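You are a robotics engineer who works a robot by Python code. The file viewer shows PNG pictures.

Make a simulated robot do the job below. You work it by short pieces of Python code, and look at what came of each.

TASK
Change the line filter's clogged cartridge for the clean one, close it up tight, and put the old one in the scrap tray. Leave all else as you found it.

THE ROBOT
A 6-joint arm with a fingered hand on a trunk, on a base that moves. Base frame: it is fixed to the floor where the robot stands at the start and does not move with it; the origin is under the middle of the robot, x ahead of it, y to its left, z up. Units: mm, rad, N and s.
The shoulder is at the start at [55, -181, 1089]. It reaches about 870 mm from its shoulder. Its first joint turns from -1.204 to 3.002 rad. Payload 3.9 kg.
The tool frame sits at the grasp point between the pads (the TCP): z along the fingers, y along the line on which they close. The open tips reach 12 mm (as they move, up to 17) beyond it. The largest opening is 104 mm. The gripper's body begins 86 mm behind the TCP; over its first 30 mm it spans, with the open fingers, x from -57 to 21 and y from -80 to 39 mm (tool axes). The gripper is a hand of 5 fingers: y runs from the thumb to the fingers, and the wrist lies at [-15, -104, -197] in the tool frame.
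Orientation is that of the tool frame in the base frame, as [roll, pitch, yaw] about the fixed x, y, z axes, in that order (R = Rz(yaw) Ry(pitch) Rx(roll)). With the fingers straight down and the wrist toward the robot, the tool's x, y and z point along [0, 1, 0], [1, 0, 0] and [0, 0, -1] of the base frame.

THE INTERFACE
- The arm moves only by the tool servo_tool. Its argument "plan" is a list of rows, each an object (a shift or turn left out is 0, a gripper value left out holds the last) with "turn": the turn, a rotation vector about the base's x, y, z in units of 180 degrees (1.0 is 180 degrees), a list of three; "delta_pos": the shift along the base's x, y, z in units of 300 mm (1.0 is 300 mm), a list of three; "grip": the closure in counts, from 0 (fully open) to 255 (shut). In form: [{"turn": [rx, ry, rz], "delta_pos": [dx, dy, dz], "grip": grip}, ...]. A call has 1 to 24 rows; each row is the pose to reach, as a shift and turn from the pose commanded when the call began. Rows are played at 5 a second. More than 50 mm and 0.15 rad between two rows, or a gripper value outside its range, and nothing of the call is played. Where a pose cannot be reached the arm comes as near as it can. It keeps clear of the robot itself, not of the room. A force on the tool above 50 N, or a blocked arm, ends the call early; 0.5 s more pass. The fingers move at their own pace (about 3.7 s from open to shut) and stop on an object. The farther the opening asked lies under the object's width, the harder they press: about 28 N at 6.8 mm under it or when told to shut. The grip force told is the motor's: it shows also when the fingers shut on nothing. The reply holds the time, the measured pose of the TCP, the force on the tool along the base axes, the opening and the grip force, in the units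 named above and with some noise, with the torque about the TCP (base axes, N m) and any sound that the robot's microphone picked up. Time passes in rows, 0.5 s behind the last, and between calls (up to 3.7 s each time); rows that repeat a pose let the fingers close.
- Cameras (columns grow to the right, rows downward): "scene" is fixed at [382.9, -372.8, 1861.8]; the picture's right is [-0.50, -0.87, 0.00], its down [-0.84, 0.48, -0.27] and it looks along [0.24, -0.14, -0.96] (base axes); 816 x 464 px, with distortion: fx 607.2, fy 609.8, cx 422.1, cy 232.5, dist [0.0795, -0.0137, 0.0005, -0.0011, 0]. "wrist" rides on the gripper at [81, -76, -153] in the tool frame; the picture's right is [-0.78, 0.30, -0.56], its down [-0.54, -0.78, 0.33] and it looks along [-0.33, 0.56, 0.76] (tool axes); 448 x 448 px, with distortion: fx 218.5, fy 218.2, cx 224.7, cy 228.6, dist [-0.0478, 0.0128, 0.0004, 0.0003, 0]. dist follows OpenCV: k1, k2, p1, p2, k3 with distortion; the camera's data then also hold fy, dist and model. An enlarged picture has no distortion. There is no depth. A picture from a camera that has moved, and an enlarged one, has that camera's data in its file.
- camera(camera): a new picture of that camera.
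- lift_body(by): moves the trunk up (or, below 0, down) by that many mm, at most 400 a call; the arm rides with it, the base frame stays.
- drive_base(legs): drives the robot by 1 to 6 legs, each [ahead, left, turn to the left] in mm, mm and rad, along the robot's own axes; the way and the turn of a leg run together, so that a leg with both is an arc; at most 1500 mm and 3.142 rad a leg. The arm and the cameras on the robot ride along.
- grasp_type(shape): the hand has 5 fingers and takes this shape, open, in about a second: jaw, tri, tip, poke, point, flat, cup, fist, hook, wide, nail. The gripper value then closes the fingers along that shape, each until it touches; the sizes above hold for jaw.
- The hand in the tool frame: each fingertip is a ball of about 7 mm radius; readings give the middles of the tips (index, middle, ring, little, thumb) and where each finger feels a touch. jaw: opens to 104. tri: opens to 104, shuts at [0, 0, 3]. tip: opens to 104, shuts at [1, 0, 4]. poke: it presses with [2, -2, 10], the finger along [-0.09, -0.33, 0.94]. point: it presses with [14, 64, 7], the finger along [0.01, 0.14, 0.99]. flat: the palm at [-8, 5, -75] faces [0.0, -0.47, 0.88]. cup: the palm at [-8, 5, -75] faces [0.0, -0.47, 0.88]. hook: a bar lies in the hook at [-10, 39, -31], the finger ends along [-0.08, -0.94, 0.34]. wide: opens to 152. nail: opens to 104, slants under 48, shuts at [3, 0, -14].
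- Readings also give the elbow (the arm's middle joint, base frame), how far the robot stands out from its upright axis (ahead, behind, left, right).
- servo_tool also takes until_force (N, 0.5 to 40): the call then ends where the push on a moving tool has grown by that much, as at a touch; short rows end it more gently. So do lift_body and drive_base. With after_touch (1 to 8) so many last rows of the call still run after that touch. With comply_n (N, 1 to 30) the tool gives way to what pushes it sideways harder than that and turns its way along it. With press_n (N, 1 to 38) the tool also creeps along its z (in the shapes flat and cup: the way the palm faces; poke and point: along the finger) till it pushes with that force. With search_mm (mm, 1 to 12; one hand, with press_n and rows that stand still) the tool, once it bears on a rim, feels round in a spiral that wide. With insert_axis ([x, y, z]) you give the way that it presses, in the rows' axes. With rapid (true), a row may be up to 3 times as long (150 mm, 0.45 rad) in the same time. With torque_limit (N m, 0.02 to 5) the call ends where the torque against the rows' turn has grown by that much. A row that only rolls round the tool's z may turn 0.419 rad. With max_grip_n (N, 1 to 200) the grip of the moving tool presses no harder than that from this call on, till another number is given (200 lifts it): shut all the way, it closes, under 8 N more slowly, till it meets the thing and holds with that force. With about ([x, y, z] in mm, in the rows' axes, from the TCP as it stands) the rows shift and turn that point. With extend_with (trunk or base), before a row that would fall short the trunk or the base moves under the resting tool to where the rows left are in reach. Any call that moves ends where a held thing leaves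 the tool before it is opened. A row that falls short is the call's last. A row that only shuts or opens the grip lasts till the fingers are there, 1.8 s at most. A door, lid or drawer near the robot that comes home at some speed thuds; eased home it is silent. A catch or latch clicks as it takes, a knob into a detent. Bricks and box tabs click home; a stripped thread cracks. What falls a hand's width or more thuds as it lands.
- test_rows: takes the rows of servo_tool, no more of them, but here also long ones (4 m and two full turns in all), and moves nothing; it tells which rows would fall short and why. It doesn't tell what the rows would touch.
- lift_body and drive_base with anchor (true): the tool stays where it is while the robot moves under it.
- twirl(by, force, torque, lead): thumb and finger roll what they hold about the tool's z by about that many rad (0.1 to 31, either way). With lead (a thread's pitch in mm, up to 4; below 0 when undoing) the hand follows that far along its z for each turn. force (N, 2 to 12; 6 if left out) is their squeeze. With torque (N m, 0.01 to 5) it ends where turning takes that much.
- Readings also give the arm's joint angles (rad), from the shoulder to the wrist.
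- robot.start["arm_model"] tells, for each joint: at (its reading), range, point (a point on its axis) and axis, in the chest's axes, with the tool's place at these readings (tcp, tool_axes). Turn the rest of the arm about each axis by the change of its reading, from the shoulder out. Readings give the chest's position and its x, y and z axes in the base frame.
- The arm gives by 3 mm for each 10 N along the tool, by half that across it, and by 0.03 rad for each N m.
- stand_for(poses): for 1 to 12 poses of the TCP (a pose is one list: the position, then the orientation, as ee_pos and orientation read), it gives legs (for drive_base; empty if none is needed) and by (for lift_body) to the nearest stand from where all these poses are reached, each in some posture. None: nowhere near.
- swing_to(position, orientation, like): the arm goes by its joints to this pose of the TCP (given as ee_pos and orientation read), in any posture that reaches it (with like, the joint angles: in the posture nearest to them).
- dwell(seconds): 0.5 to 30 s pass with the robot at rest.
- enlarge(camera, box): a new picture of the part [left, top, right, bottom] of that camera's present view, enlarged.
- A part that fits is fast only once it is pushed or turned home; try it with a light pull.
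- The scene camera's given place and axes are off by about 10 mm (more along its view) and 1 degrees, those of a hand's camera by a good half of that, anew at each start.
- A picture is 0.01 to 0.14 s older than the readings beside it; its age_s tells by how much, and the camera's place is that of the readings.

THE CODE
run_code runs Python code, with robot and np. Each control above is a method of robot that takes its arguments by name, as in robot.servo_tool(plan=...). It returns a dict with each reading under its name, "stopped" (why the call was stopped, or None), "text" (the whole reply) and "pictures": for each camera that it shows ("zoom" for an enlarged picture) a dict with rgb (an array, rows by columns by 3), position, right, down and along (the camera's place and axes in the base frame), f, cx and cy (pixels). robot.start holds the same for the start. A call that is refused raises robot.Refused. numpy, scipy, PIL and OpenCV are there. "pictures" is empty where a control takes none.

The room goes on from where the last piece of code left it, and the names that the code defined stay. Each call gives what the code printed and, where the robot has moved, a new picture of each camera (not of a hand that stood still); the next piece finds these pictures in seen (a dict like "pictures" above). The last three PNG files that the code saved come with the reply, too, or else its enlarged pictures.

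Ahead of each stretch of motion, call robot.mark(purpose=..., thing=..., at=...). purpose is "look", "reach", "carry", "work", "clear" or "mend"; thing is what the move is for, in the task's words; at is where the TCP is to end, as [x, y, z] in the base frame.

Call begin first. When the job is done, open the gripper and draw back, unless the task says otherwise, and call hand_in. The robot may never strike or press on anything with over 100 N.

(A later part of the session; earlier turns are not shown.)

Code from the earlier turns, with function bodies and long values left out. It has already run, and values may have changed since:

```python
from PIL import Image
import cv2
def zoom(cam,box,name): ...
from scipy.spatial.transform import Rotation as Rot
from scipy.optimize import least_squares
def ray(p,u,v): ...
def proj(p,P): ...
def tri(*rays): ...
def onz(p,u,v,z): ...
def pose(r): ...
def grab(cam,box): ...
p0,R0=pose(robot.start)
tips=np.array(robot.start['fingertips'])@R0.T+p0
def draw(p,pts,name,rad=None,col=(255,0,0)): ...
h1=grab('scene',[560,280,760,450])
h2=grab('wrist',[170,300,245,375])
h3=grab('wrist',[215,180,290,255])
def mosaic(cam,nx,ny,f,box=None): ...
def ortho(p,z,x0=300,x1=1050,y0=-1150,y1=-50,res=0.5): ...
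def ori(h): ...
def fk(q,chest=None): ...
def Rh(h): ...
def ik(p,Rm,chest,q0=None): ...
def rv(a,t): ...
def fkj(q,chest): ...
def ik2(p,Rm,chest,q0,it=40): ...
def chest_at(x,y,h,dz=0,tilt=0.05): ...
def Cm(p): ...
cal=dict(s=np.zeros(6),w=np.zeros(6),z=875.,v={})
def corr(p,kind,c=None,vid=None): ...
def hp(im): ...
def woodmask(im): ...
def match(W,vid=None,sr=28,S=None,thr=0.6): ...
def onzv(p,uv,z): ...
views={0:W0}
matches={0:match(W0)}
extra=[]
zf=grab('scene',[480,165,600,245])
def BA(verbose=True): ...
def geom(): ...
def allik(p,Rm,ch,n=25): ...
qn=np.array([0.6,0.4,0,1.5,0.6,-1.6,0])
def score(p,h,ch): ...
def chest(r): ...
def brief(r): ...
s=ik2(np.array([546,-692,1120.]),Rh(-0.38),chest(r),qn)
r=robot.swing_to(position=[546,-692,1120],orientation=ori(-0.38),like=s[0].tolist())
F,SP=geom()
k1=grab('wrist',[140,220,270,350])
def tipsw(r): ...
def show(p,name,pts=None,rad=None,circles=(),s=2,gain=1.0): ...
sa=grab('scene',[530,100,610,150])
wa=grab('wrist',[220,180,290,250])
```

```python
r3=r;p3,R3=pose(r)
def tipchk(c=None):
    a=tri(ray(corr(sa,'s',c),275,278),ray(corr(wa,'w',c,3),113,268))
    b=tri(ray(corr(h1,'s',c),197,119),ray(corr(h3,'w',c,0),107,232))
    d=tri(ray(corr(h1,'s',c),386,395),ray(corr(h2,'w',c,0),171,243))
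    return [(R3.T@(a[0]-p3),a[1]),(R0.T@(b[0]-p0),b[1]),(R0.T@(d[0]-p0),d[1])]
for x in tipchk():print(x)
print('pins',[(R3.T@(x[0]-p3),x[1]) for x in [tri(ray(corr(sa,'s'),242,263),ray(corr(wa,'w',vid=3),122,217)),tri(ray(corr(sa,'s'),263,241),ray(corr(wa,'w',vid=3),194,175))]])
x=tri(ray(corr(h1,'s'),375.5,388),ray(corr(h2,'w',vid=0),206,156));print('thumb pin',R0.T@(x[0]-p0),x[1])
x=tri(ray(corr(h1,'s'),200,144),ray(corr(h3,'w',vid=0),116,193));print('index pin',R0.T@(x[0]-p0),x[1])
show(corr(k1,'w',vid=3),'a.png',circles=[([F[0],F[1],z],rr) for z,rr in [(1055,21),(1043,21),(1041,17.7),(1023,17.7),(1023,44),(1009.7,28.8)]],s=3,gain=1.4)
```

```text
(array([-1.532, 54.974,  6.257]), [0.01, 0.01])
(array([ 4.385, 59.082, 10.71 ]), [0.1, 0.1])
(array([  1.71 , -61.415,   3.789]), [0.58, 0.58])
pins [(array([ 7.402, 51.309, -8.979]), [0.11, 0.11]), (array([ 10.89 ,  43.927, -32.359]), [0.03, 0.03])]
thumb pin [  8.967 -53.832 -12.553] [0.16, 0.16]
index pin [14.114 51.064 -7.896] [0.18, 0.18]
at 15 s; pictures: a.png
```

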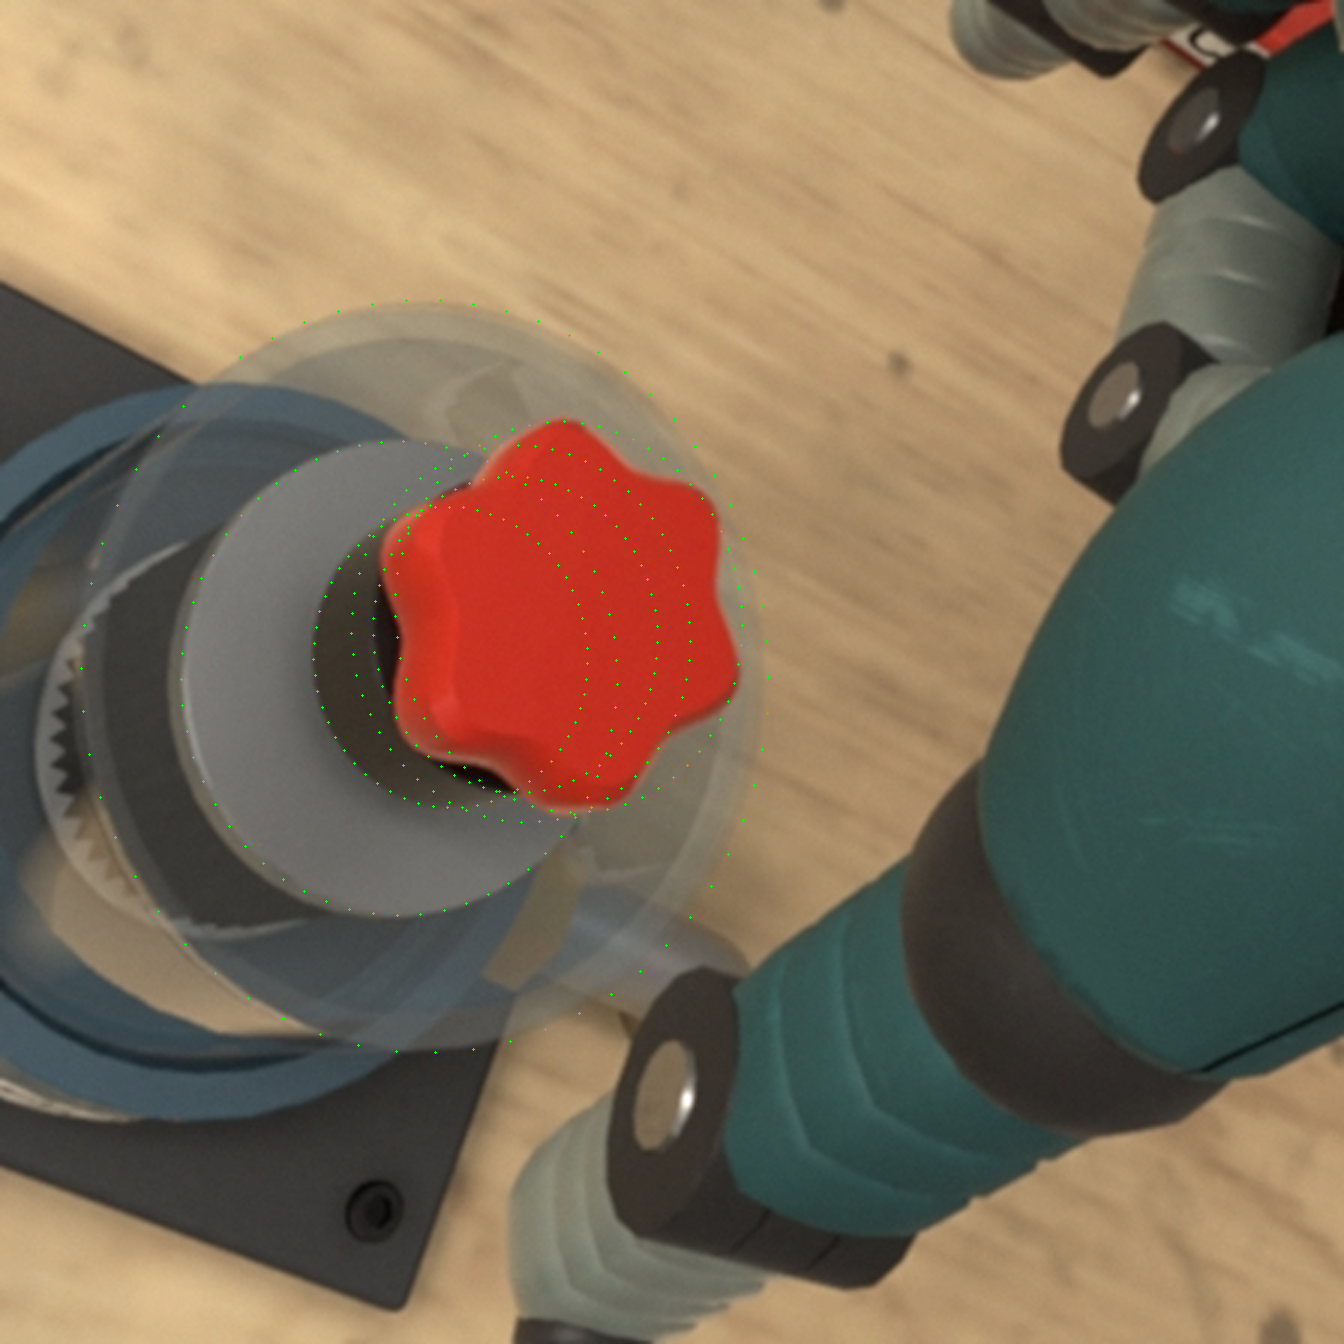

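```python
tt=np.array([r3['fingertips'][0],robot.start['fingertips'][0],robot.start['fingertips'][4]])
extra.append(lambda c:((np.array([x[0] for x in tipchk(c)])-tt)/[1.8,1.8,3]).ravel())
BA();F,SP=geom()
def rows(way,cur=None,v=200,w=0.6,nmin=3,grip=None,g0=None,gfrac=1.0,hold=0,smooth=25):
    # way: list of (pos, R or None); blended path, eased in time
    p,R=cur or pose(r);ps=[p];Rs=[R]
    for a,b in way: ps.append(np.array(a,float));Rs.append(Rs[-1] if b is None else b)
    X=np.array([np.r_[a-p,Rot.from_matrix(b@R.T).as_rotvec()] for a,b in zip(ps,Rs)])
    def cum(X):
        d=np.diff(X,axis=0);return np.r_[0,np.cumsum(np.maximum(np.maximum(np.linalg.norm(d[:,:3],axis=1)/v,np.linalg.norm(d[:,3:],axis=1)/w),1e-6))]
    Y=[X[0]]
    for i in range(1,len(X)-1):
        a=X[i]+(X[i-1]-X[i])*min(.5,smooth/max(1e-6,np.linalg.norm((X[i-1]-X[i])[:3])));b=X[i]+(X[i+1]-X[i])*min(.5,smooth/max(1e-6,np.linalg.norm((X[i+1]-X[i])[:3])))
        Y+=[(1-t)**2*a+2*t*(1-t)*X[i]+t*t*b for t in np.linspace(0,1,9)]
    Y=np.array(Y+[X[-1]]);T=cum(Y);n=max(nmin,int(np.ceil(T[-1]/.2+1.8)))
    sp=np.minimum(1,np.minimum(np.arange(n)+1,n-np.arange(n))*.37);u=np.cumsum(sp)/sp.sum()*T[-1]
    out=[]
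    for i,t in enumerate(u):
        x=np.array([np.interp(t,T,Y[:,k]) for k in range(6)]);row=dict(delta_pos=(x[:3]/300).tolist(),turn=(x[3:]/np.pi).tolist())
        if grip is not None: row['grip']=grip if g0 is None else float(g0+(grip-g0)*min(1,(i+1)/n/gfrac))
        out.append(row)
    return out+[dict(out[-1]) for _ in range(hold)]
def go(way,opts={},**k):
    global r
    pl=rows(way,**k);r=robot.servo_tool(plan=pl,**opts);print(len(pl),'rows');brief(r);return r
KT=cal['z']+159.8
tgt=[F[0],F[1],KT-4]
robot.mark(purpose='reach',thing='red knob of the line filter',at=tgt)
go([(tgt,Rh(-0.38))],v=60,grip=118)
k2=grab('wrist',[160,200,290,330]);show(corr(k2,'w'),'a.png',tipsw(r)[[0,4]],7,circles=[([F[0],F[1],KT-2],21)],gain=1.3)
s2=grab('scene',[490,140,630,230]);show(corr(s2,'s'),'b.png',tipsw(r)[[0,4]],7,s=1)
```

```text
scene [ 7.02  -9.947  8.276 -0.005  0.01  -0.003] 
wrist [ 2.53  -0.166 -7.899  0.008  0.005  0.01 ] sd [1.148 1.034 1.439 0.001 0.001 0.001] 
z 901.4068189868838 1.6689314082130693
0 289 med err 0.11 [ 0.237 -0.179 -0.227  0.002  0.001  0.   ]
1 386 med err 0.09 [ 0.131  0.032  0.194 -0.    -0.    -0.001]
2 558 med err 0.07 [ 0.026  0.081  0.016 -0.001 -0.001  0.001]
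3 298 med err 0.11 [-0.369  0.064 -0.009 -0.     0.001 -0.   ]
screws [ 612.28  -654.54   910.512] [ 522.495 -620.55   910.599] [ 478.171 -738.408  910.045] centre [ 545.225 -696.474  910.278]
spare top [ 624.97  -310.024  971.609] dia 57.30015439297905
knob top [ 545.253 -696.46  1061.289] [0.03, 0.03] dia 41.86489255568785
 lobes [ 0.064 -0.855 -1.951 -3.028  2.267  1.192] [20.816 21.235 20.972 21.29  21.502 21.62 ] valley 17.31486699092741
bowl top [ 544.993 -696.589 1024.375] [0.26, 0.26] dia 87.86632120866841
old top [ 545.172 -696.5   1014.047] [0.06, 0.06] dia 57.753610119804044
boss bottom [ 545.322 -696.425 1028.525] [0.11, 0.11] dia 35.39279185247129
rim [ 544.741 -696.714  948.581] [0.54, 0.54] dia 103.9953821473528
8 rows
t 16.4 pos [544.9, -695.5, 1056.2] ori [3.137, -0.009, 1.192] F [-0.2, -1.3, -0.5] T [0.01, -0.02, -0.03] w 55.4 g 0.1 stopped None
    fingertips: [[0.0, 34.9, 4.4], [-9.0, -3.6, -47.2], [-25.4, -7.9, -55.4], [-37.5, -8.2, -62.6], [0.1, -35.9, 2.7]]
    joint angles: [0.545, 0.677, 0.0, 1.593, 0.545, -1.491, 0.206]
    joints allow a turn about the tool's z of: [2.094, -1.396]
at 16 s; pictures: scene, wrist, a.png, b.png
```

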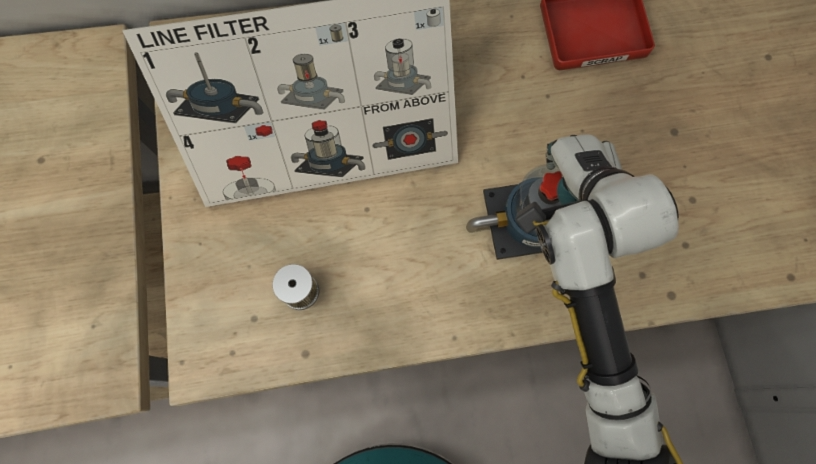

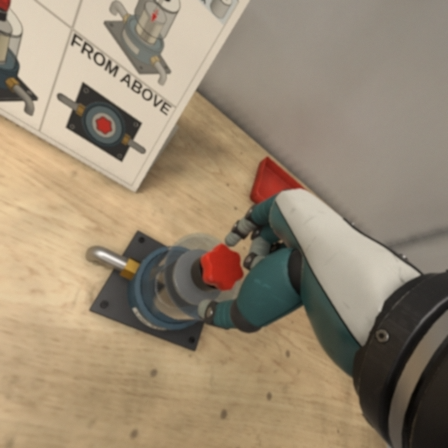

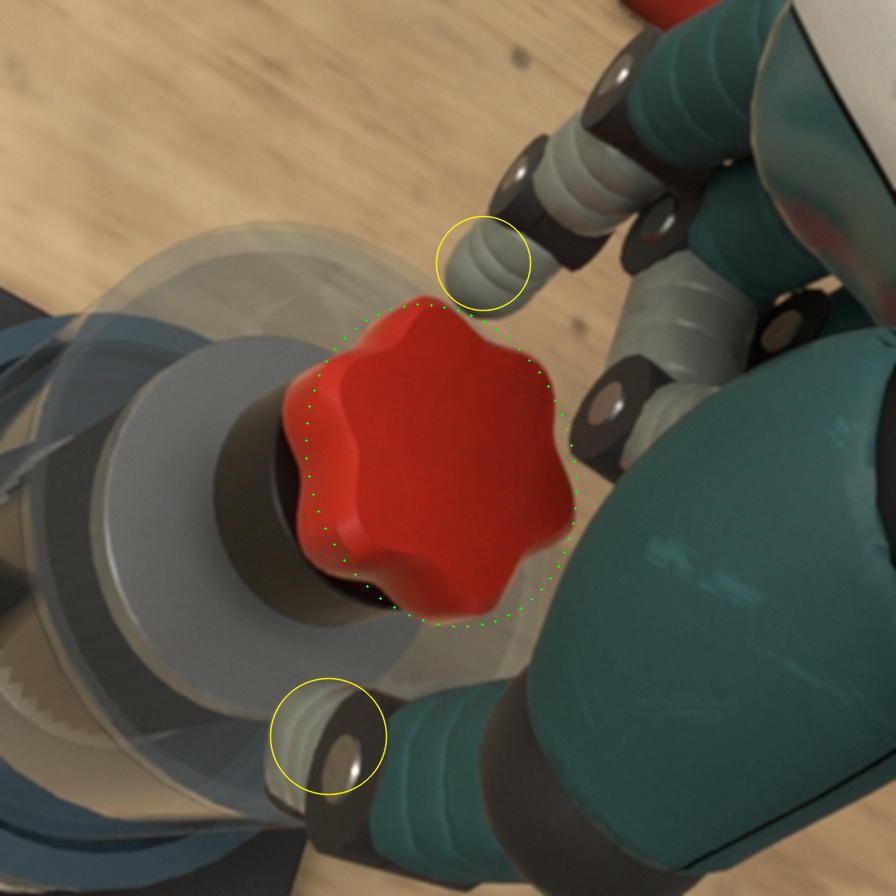

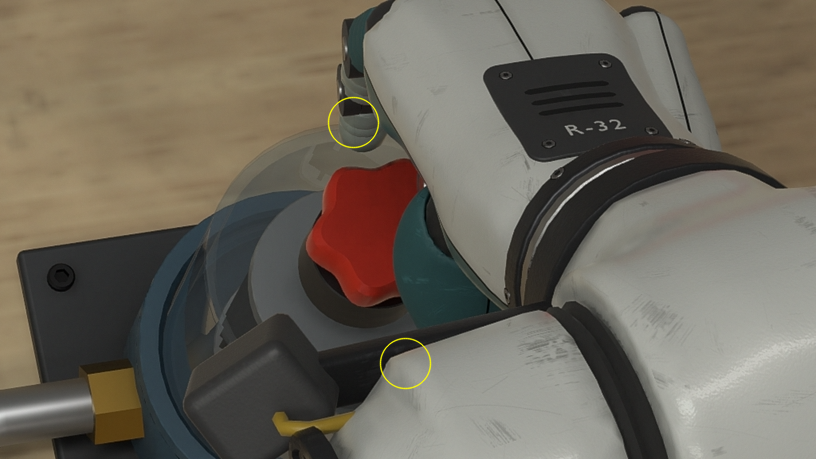

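```python
views[4]=mosaic('wrist',3,3,700);matches[4]=match(views[4],sr=6);BA(False)
r4=r
robot.mark(purpose='work',thing='red knob of the line filter (unscrew)',at=[F[0],F[1],KT+4])
r=robot.twirl(by=-6.3,force=9,torque=1.5,lead=-1.25);brief(r)
k3=grab('wrist',[160,200,290,330]);show(corr(k3,'w'),'a.png',tipsw(r)[[0,4]],7,circles=[([F[0],F[1],KT-2],21)],gain=1.3)
```

```text
t 55.5 pos [547.5, -694.6, 1056.4] ori [3.132, -0.01, 2.239] F [-0.8, -0.6, 1.5] T [0.03, -0.03, 0.03] w 46.5 g 0.0 stopped None
    mean force: [-0.11, -0.07, 0.03]
    fingertips: [[-1.0, 30.6, 3.4], [-8.9, -2.7, -47.9], [-25.2, -6.6, -56.5], [-36.7, -8.0, -62.3], [-0.2, -32.0, 3.7]]
    joint angles: [0.899, 0.698, 0.0, 1.056, 1.075, -1.724, -0.995]
    fingers rolled: -6.283
    strokes: 4
at 55 s; pictures: scene, wrist, a.png
```

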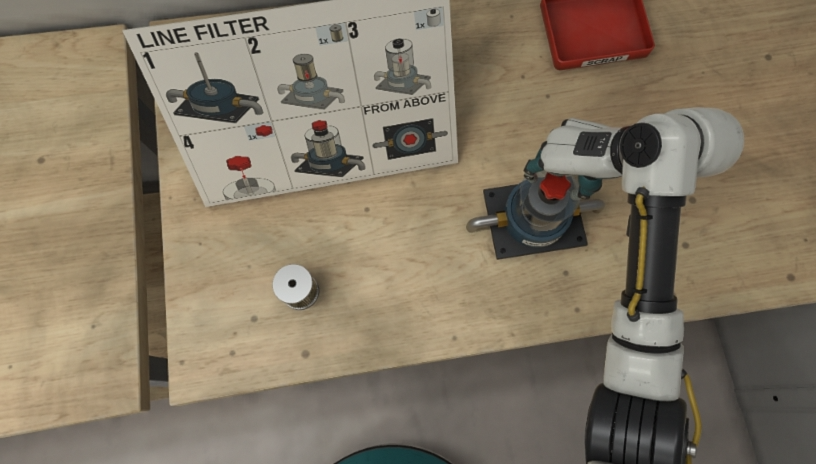

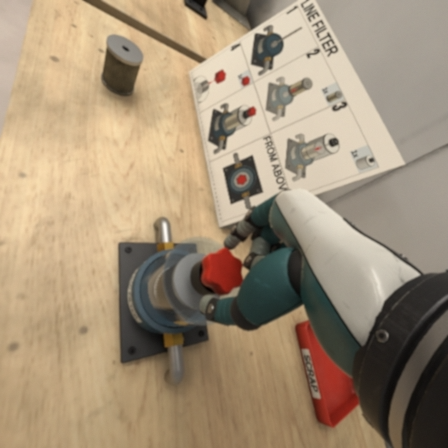

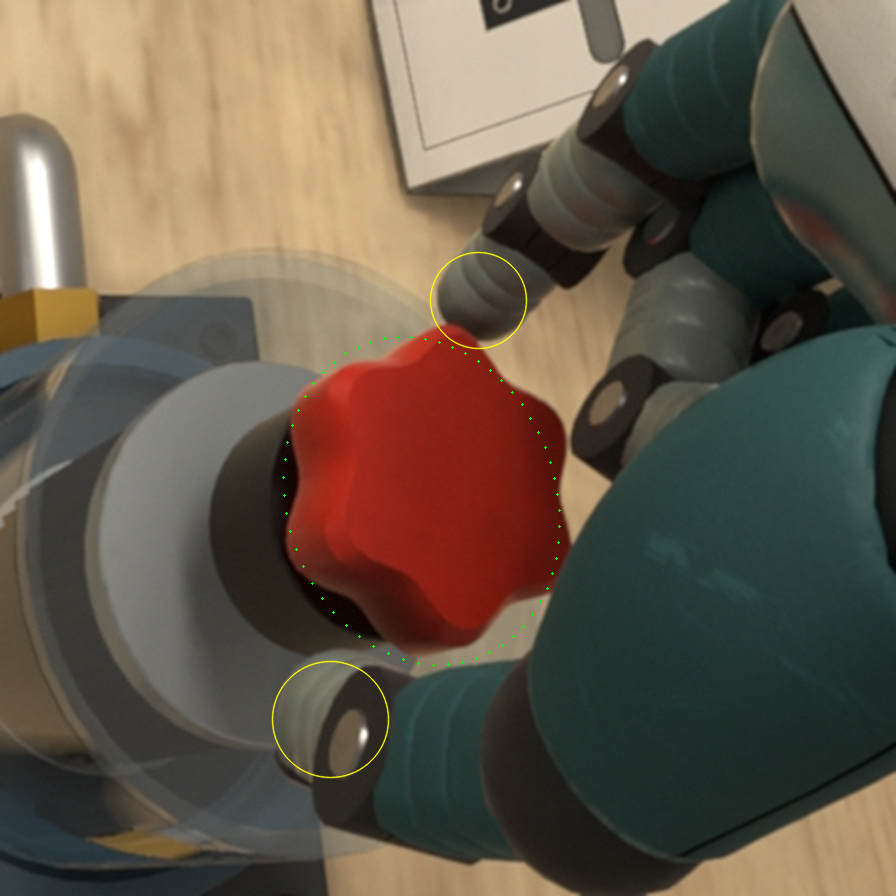

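```python
r5=r
views[5]=mosaic('wrist',4,4,800);matches[5]=match(views[5],sr=8);BA();F,SP=geom();KT=cal['z']+159.8
zg=grab('scene',[480,165,600,245])
def redmask(p):
    a=cv2.GaussianBlur(p['rgb'],(0,0),.8).astype(float);m=((a[...,0]>1.9*a[...,1])&(a[...,0]>55)).astype(np.uint8)
    n,l,st,ce=cv2.connectedComponentsWithStats(m);k=1+st[1:,4].argmax();return l==k
for p in (zf,zg):
    m=redmask(p);v,u=np.nonzero(m);s=corr(p,'s');X,e=tri(ray(s,u.mean(),v.mean()),(F,np.array([0,0,1.])))
    Q=onzv(s,np.c_[u,v],X[2]);Q-=Q.mean(0);zc=(Q[:,0]+1j*Q[:,1]);print(X,e,m.sum(),'lobe',np.angle((zc**6).sum())/6)
show(corr(k3,'w',vid=5),'a.png',tipsw(r)[[0,4]],7,circles=[([F[0],F[1],KT-2],21),([F[0],F[1],KT-33.5],17.7)],gain=1.3)
show(corr(zg,'s'),'b.png',tipsw(r)[[0,4]],7,s=1,gain=1.3)
```

```text
scene [ 5.131 -9.155  6.795 -0.005  0.01  -0.004] 
wrist [ 1.432 -0.78  -9.054  0.008  0.005  0.009] sd [0.985 0.7   1.284 0.001 0.001 0.001] 
z 901.125262114148 1.6530944796489995
0 289 med err 0.11 [ 0.229 -0.499 -0.092  0.002  0.001  0.   ]
1 386 med err 0.09 [ 0.351 -0.13   0.37  -0.    -0.    -0.001]
2 558 med err 0.08 [ 0.387 -0.207 -0.103 -0.001 -0.001  0.001]
3 298 med err 0.12 [-0.591 -0.135  0.095 -0.     0.    -0.001]
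4 232 med err 0.12 [ 0.067  0.586 -0.188 -0.     0.001  0.001]
5 321 med err 0.11 [-0.429  0.377 -0.112  0.    -0.     0.   ]
screws [ 612.917 -652.764  910.249] [ 522.95  -618.807  910.328] [ 478.674 -736.91   909.775] centre [ 545.796 -694.837  910.012]
spare top [ 625.26  -307.664  971.437] dia 57.38772320170525
knob top [ 545.827 -694.822 1061.184] [0.03, 0.03] dia 41.94029020853022
 lobes [ 0.065 -0.854 -1.949 -3.027  2.268  1.193] [20.853 21.274 21.01  21.327 21.542 21.659] valley 17.346183369492266
bowl top [ 545.566 -694.952 1024.226] [0.26, 0.26] dia 88.02214493770121
old top [ 545.745 -694.862 1013.887] [0.06, 0.06] dia 57.8555863994485
boss bottom [ 545.896 -694.787 1028.381] [0.11, 0.11] dia 35.45566763879842
rim [ 545.312 -695.077  948.349] [0.54, 0.54] dia 104.17393894210447
[ 545.765 -694.852 1056.281] [0.03, 0.03] 20357 lobe 0.16447144283532086
[ 545.515 -694.977 1053.447] [0.31, 0.31] 18303 lobe -0.02512949166739981
at 55 s; pictures: a.png, b.png
```

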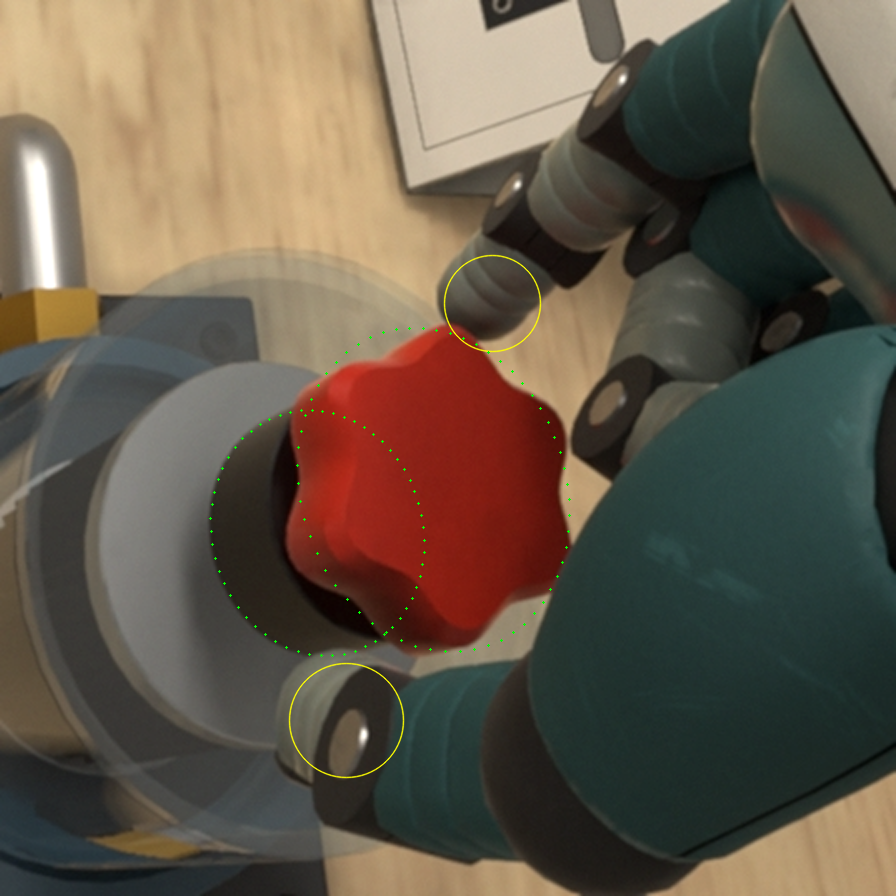

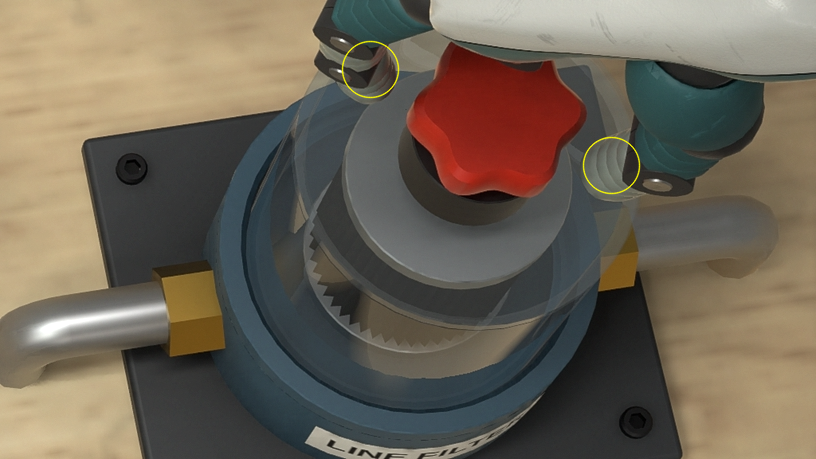

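```python
def contour(p,n=160):
    a=cv2.resize(cv2.GaussianBlur(p['rgb'],(0,0),.8),None,fx=2,fy=2,interpolation=cv2.INTER_CUBIC).astype(float)
    m=((a[...,0]>1.9*a[...,1])&(a[...,0]>55)).astype(np.uint8)
    _,l,st,ce=cv2.connectedComponentsWithStats(m);m=(l==1+st[1:,4].argmax()).astype(np.uint8)
    c=max(cv2.findContours(m,cv2.RETR_EXTERNAL,cv2.CHAIN_APPROX_NONE)[0],key=len)[:,0]
    teal=cv2.dilate(((a[...,1]>a[...,0]*1.1)&(a[...,1]>=a[...,2]*.97)).astype(np.uint8),np.ones((21,21)))
    c=c[teal[c[:,1],c[:,0]]==0]
    return (c[::max(1,len(c)//n)]-.5)/2
def dirs(p,uv): return np.c_[(uv[:,0]-p['cx'])/p['f'],(uv[:,1]-p['cy'])/p['f'],np.ones(len(uv))]@Cm(p).T
def knobres(p,uv,x,sh):
    # x: top centre(3), tilt(2), lobe ; sh: r0,a,h,chamfer
    Rk=Rot.from_rotvec([x[3],x[4],0]).as_matrix();o=(p['position']-x[:3])@Rk;d=dirs(p,uv)@Rk
    zs=np.r_[0,np.linspace(-sh[3],-sh[2]+sh[3],12),-sh[2]];sub=np.r_[sh[3],np.zeros(12),sh[3]]
    Q=o[None,None,:2]+d[:,None,:2]*((zs[None]-o[2])/d[:,2:3])[...,None]
    return (np.hypot(Q[...,0],Q[...,1])-sh[0]-sh[1]*np.cos(6*(np.arctan2(Q[...,1],Q[...,0])-x[5]))+sub).min(1)
V=[corr(zf,'s'),corr(k1,'w',vid=3),corr(k2,'w',vid=4)];U=[contour(p) for p in V]
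s=least_squares(lambda x:np.concatenate([knobres(p,u,np.r_[x[:3],0,0,x[3]],x[4:]) for p,u in zip(V,U)]),[F[0],F[1],KT,.15,19.3,2,14,1.5],loss='cauchy',f_scale=.2)
print(s.x,np.median(np.abs(s.fun)));KSH=s.x[4:];K0=s.x[:4]
def fitknob(V,x0,tilt=True):
    U=[contour(p) for p in V];best=None
    for ph in np.arange(0,1.04,.26):
        f=lambda x:np.r_[np.concatenate([knobres(p,u,x,KSH) for p,u in zip(V,U)]),x[3:5]*(1 if tilt else 1000)]
        s=least_squares(f,np.r_[x0,0,0,ph],loss='soft_l1',f_scale=.5,x_scale=[1,1,1,.05,.05,.05]);s=least_squares(f,s.x,loss='cauchy',f_scale=.2,x_scale=[1,1,1,.05,.05,.05])
        if best is None or s.cost<best.cost:best=s
    print('knob',best.x,'res',np.median(np.abs(best.fun)).round(3));return best.x
fitknob([V[0],V[2]],K0[:3])
K1=fitknob([corr(zg,'s'),corr(k3,'w',vid=5)],K0[:3])
```

```text
[ 545.994 -694.965 1070.395    0.163   18.597    1.803   29.826    9.62 ] 0.14936058311425215
knob [ 546.308 -694.804 1070.278   -0.016    0.02     0.154] res 0.154
knob [ 546.073 -694.957 1071.707    0.011    0.019    1.018] res 0.236
at 55 s; pictures: none, as the robot has not moved
```

```python
s=least_squares(lambda x:np.concatenate([knobres(p,u,np.r_[x[:3],0,0,x[3]],np.r_[x[4:],1.5]) for p,u in zip(V,U)]),[F[0],F[1],KT,.15,19.3,2,14],loss='cauchy',f_scale=.2)
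print(s.x,np.median(np.abs(s.fun)));KSH=np.r_[s.x[4:],1.5];K0=s.x[:4]
fitknob([V[0],V[2]],K0[:3],False);K1=fitknob([corr(zg,'s'),corr(k3,'w',vid=5)],K0[:3],False)
r=robot.twirl(by=-19,force=7,lead=-1.35);brief(r)
def look(wb=[160,200,290,330],sb=[480,165,600,245],circles=(),gain=1.3):
    global kw,ks
    kw=grab('wrist',wb);ks=grab('scene',sb)
    show(corr(kw,'w'),'a.png',circles=circles,gain=gain);show(corr(ks,'s'),'b.png',circles=circles,s=1,gain=gain)
look()
K2=fitknob([corr(ks,'s'),corr(kw,'w')],K0[:3],False)
```

```text
[ 545.989 -694.954 1062.306    0.164   18.592    1.798   13.607] 0.15100634910562372
knob [ 545.954 -695.005 1062.267   -0.       0.       0.164] res 0.159
knob [ 545.868 -694.871 1063.446    0.       0.      -0.028] res 0.249
t 123.3 pos [547.3, -694.5, 1058.4] ori [-3.133, -0.014, 2.061] F [0.6, 0.3, 0.3] T [0.02, 0.04, 0.0] w 45.9 g 0.0 stopped None
    mean force: [-0.27, 0.13, 0.01]
    fingertips: [[-0.7, 30.4, 3.9], [-8.2, -3.9, -47.8], [-25.2, -6.5, -56.8], [-37.5, -6.7, -63.4], [-0.2, -31.4, 2.6]]
    joint angles: [0.808, 0.719, 0.0, 1.201, 1.049, -1.649, -0.77]
    fingers rolled: -9.25
    strokes: 7
knob [ 545.315 -693.659 1065.843    0.       0.      -0.359] res 0.452
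at 123 s; pictures: scene, wrist, a.png, b.png
```

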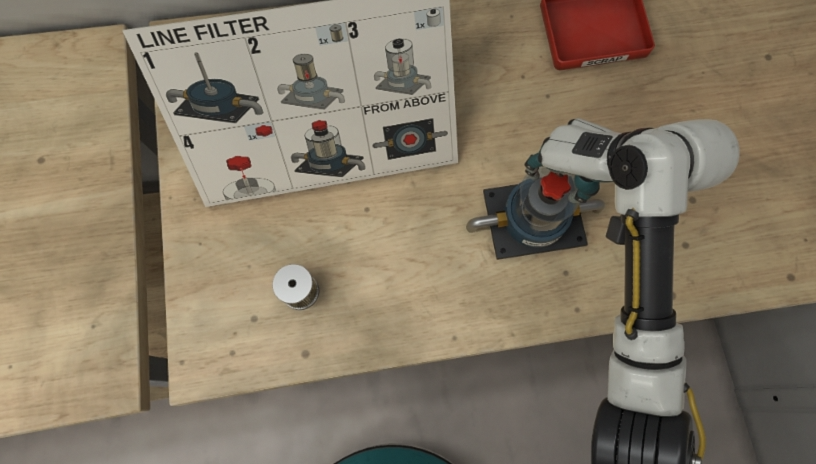

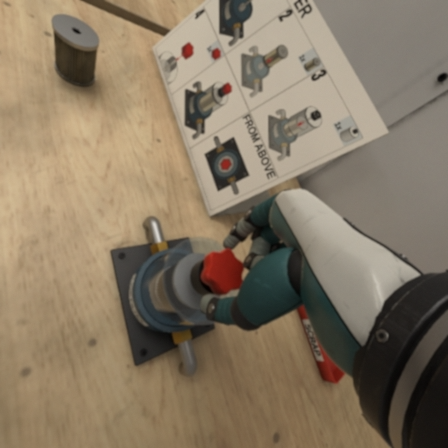

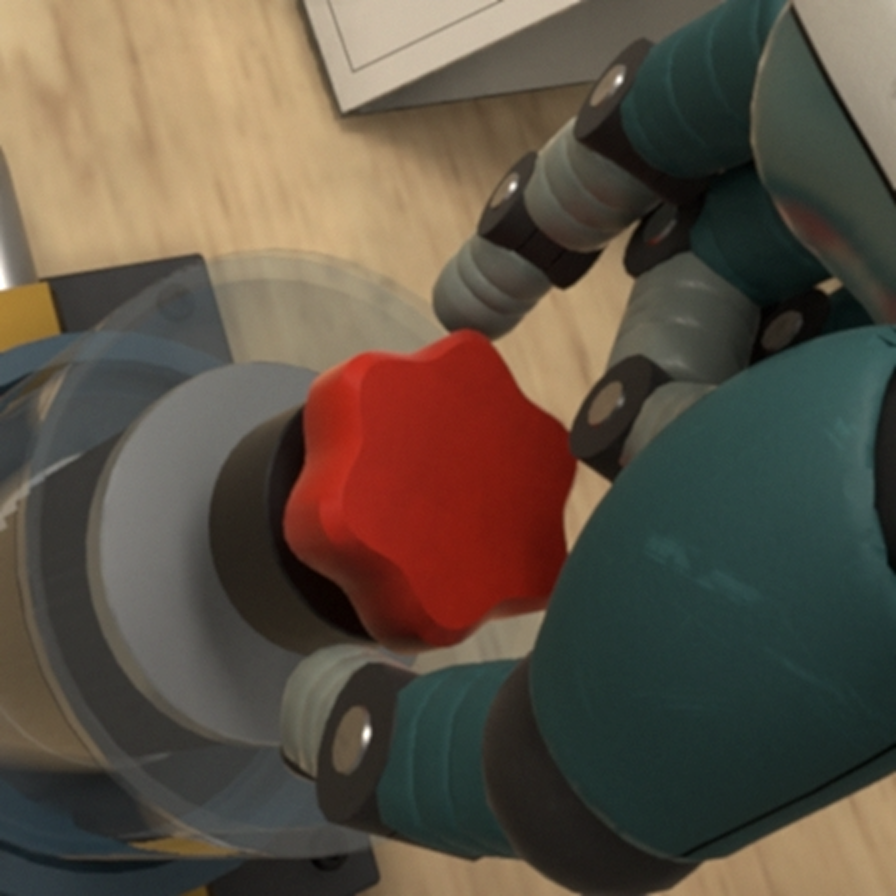

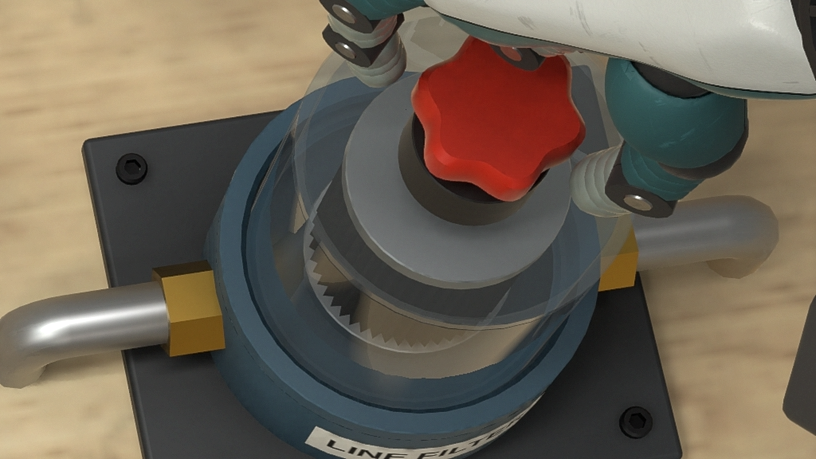

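```python
r=robot.twirl(by=-19,force=7,lead=-1.25);print(r['text'])
look()
K2=fitknob([corr(ks,'s'),corr(kw,'w')],K0[:3],False)
```

```text
time: 190.7
ee_pos: [546.0, -695.6, 1060.0]
orientation: [-3.129, -0.009, 2.065]
ft_force: [0.0, -0.2, -0.6]
mean force: [-0.03, -0.06, -0.32]
torque: [-0.01, -0.01, 0.01]
width: 47.9
grasp_force: 0.1
shape: tip
fingertips: [[-0.1, 31.0, 4.2], [-9.2, -2.9, -47.6], [-25.4, -6.5, -55.9], [-37.9, -6.8, -64.3], [-0.3, -31.5, 3.5]]
joint angles: [0.812, 0.721, 0.0, 1.201, 1.047, -1.655, -0.775]
elbow: [229.2, -565.5, 1162.0]
trunk travel left (down, up): [-416.0, 41.0]
robot x, y, heading: [81.8, -142.7, -0.153]
stands out: [603.0, 320.0, 284.0, 602.0]
chest position: [54.3, -142.9, 1312.7]
chest axes: [[0.9877, -0.1562, -0.0066], [0.1562, 0.9877, 0.0039], [0.0059, -0.0049, 1.0]]
fingers rolled: -9.425
strokes: 7
knob [ 545.726 -694.777 1066.836    0.       0.       0.649] res 0.271
at 191 s; pictures: scene, wrist, a.png, b.png
```

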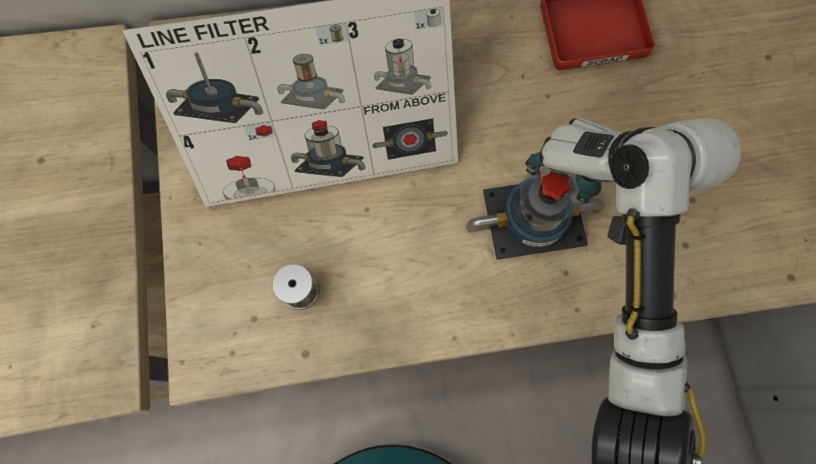

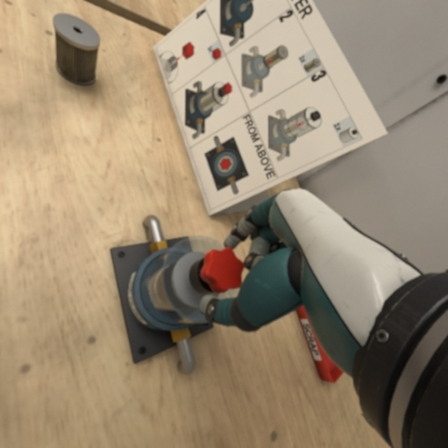

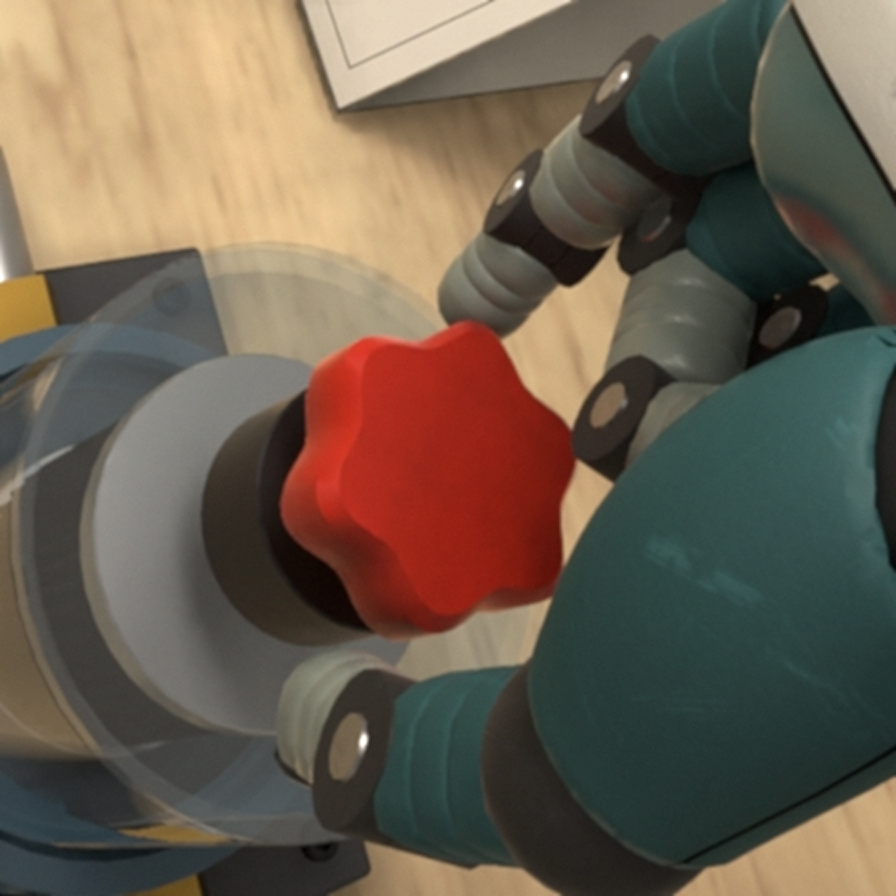

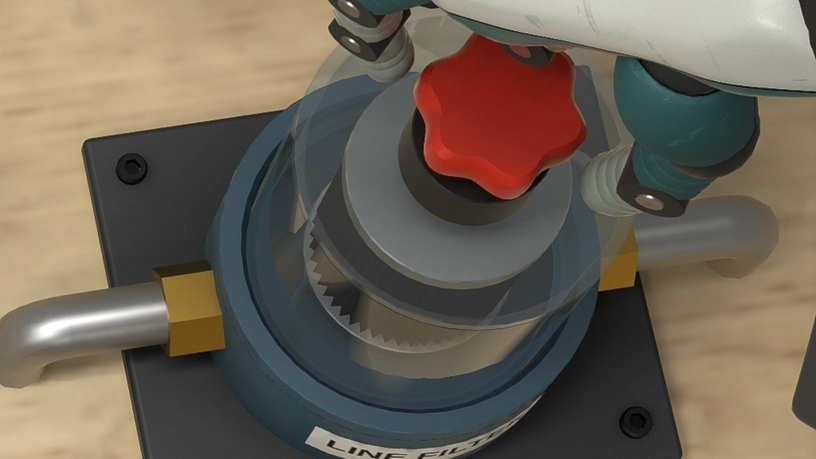

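```python
r=robot.servo_tool(plan=[dict(delta_pos=[0,0.5/300,3.5/300])]);brief(r)
r=robot.twirl(by=-19,force=7,lead=-1.25);brief(r)
look()
K2=fitknob([corr(ks,'s'),corr(kw,'w')],K2[:3],True)
```

```text
t 191.4 pos [548.1, -696.2, 1065.0] ori [-3.129, -0.009, 2.065] F [0.2, -0.5, -0.1] T [0.03, 0.0, -0.01] w 47.6 g 0.1 stopped None
    fingertips: [[-0.1, 31.0, 4.2], [-9.2, -2.9, -47.6], [-25.3, -7.1, -54.6], [-35.9, -7.7, -62.3], [-0.3, -31.5, 3.5]]
    joint angles: [0.82, 0.719, 0.0, 1.199, 1.044, -1.662, -0.773]
    joints allow a turn about the tool's z of: [2.967, -0.349]
t 206.0 pos [545.5, -696.1, 1069.4] ori [-3.127, -0.009, 2.061] F [0.0, -0.5, -1.0] T [0.01, 0.04, -0.03] w 36.1 g 6.8 stopped it has come off its thread and is still held
    fingertips: [[-0.1, 25.2, 4.6], [-8.8, -3.5, -58.0], [-24.5, -3.5, -65.0], [-37.4, -5.0, -71.5], [1.5, -24.9, 2.6]]
    touch: [[1.5, 19.8, 4.3], -, -, -, [0.6, -19.6, 3.5]]
    joint angles: [0.826, 0.724, 0.0, 1.21, 1.045, -1.674, -0.761]
    fingers rolled: -2.094
    strokes: 2
    stopped: it has come off its thread and is still held
knob [ 545.381 -694.827 1074.163   -0.003    0.028    0.638] res 0.286
at 206 s; pictures: scene, wrist, a.png, b.png
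```

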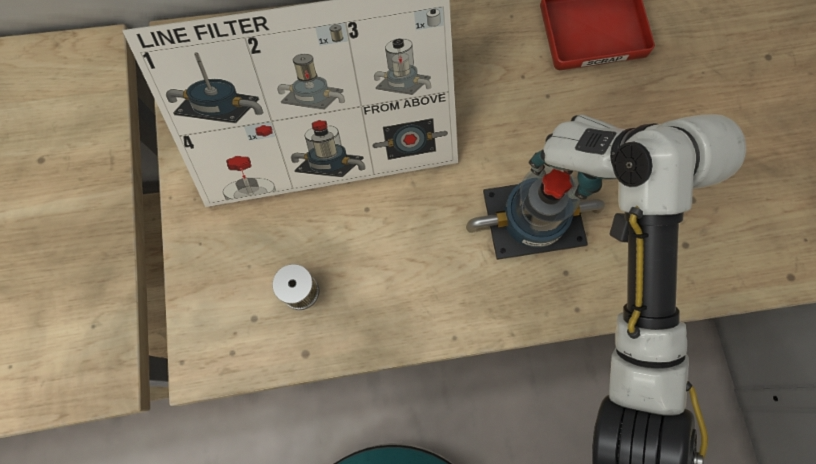

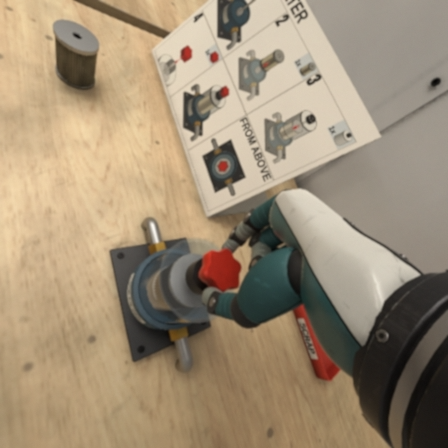

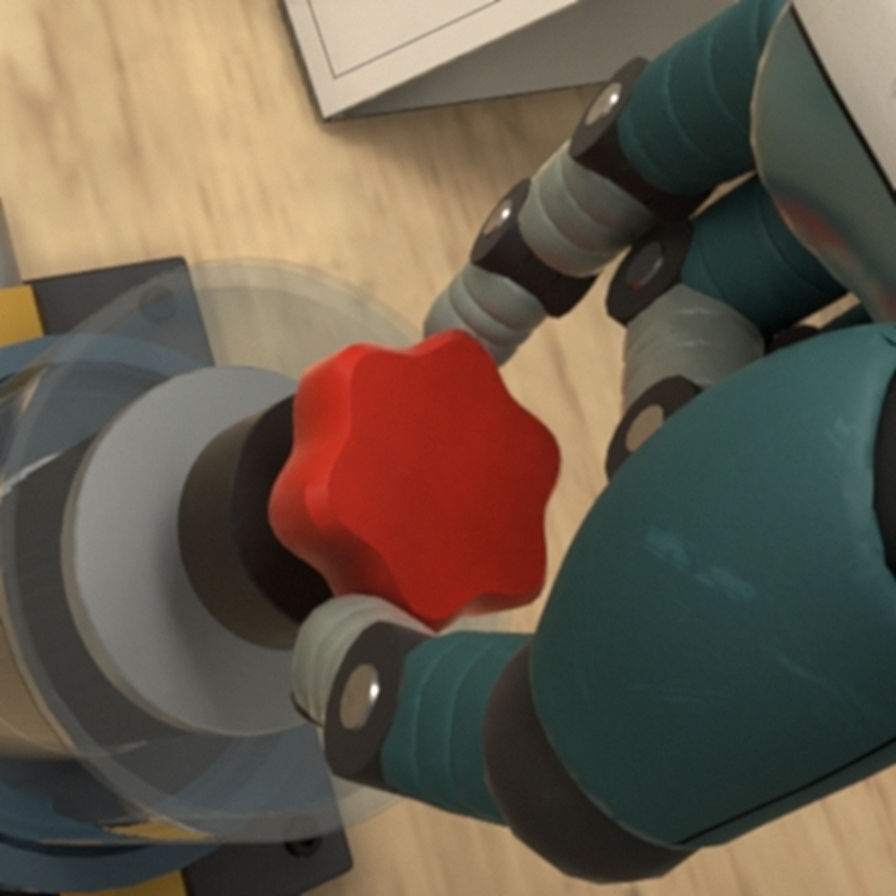

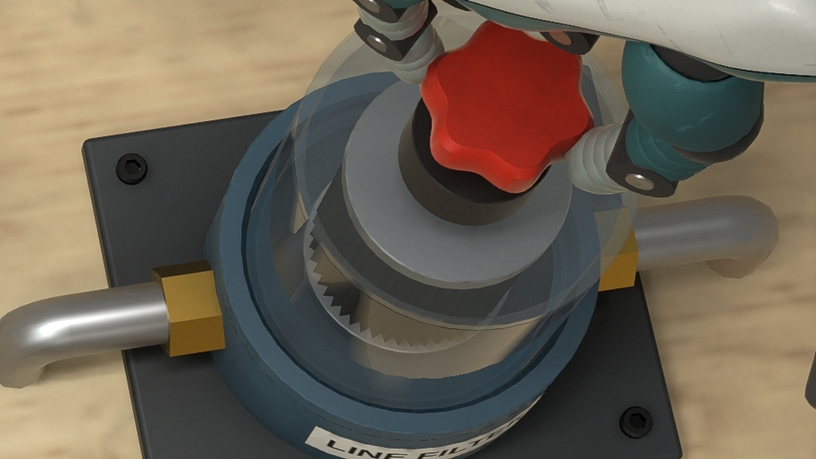

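```python
ZT=cal['z'];KP=np.array([500,-530.])
robot.mark(purpose='carry',thing='red knob (set aside on the bench)',at=[*KP,ZT+12])
p,R=pose(r)
go([([p[0],p[1],1095],None),([*KP,1075],Rh(0.3)),([*KP,ZT+24],None)],v=170,smooth=45)
look(sb=[400,250,520,330])
```

```text
12 rows
t 209.5 pos [501.7, -529.7, 927.9] ori [3.138, -0.003, 1.877] F [-0.4, -0.1, 0.0] T [-0.03, 0.06, 0.0] w 31.1 g 28.0 stopped None
    fingertips: [[-0.5, 22.7, 3.2], [-8.9, -2.7, -59.2], [-25.6, -4.0, -65.5], [-37.4, -5.0, -71.5], [-0.3, -23.9, 3.5]]
    touch: [[-0.2, 19.5, 3.8], -, -, -, [-0.4, -19.9, 3.1]]
    joint angles: [0.164, 0.531, 0.0, 1.874, 0.761, -1.365, -0.278]
    joints allow a turn about the tool's z of: [2.443, -1.222]
at 210 s; pictures: scene, wrist, a.png, b.png
```

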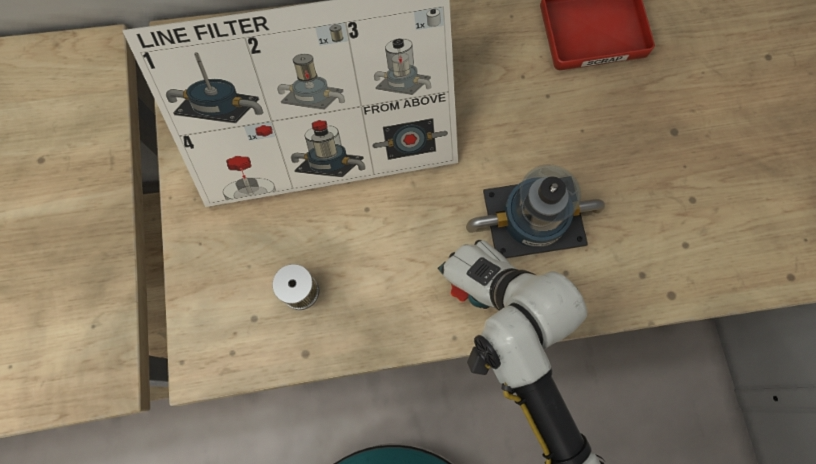

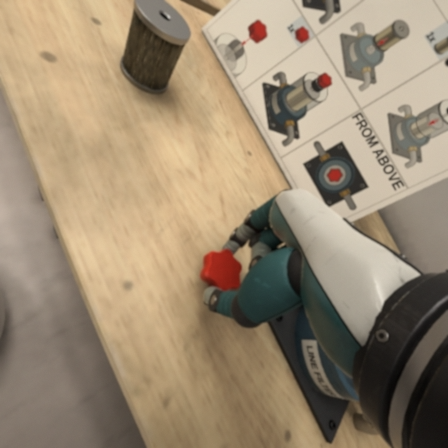

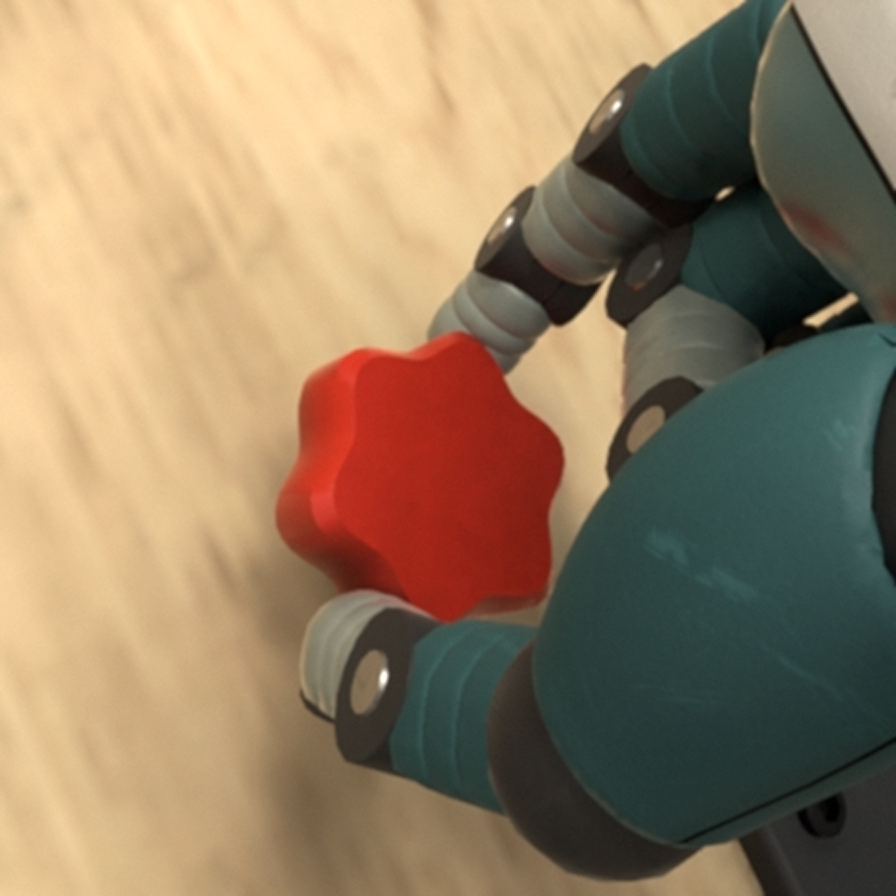

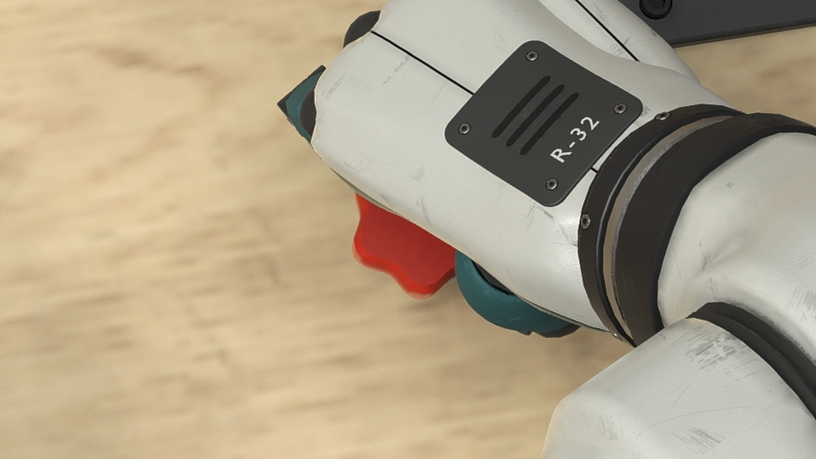

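```python
def down(d,step=3,f=3,**k):
    global r
    n=int(np.ceil(d/step));r=robot.servo_tool(plan=[dict(delta_pos=[0,0,-d*(i+1)/n/300]) for i in range(n)],until_force=f,**k);brief(r)
down(22,f=2.5)
zb=grab('scene',[480,165,600,245])
show(corr(zb,'s'),'a.png',circles=[([F[0],F[1],1048],17.7),([F[0],F[1],1055],4)],s=2,gain=1.4)
```

```text
t 211.4 pos [501.1, -528.6, 914.0] ori [3.136, -0.003, 1.877] F [-0.8, 0.6, 0.5] T [0.04, 0.01, 0.04] w 31.2 g 28.0 stopped stopped in row 7: the force on the tool changed by as much as was asked; the commanded pose now lies on the row's line, as far along as the tool got
    fingertips: [[1.0, 23.6, 3.7], [-8.9, -2.7, -59.2], [-25.6, -4.0, -65.5], [-37.4, -5.0, -71.5], [-0.4, -24.0, 2.3]]
    touch: [[-0.7, 19.7, 2.7], -, -, -, [-1.8, -20.0, 2.3]]
    joint angles: [0.157, 0.511, 0.0, 1.847, 0.747, -1.34, -0.304]
    joints allow a turn about the tool's z of: [2.443, -1.222]
    stopped in row 7: the force on the tool changed by as much as was asked; the commanded pose now lies on the row's line, as far along as the tool got
at 211 s; pictures: scene, wrist, a.png
```

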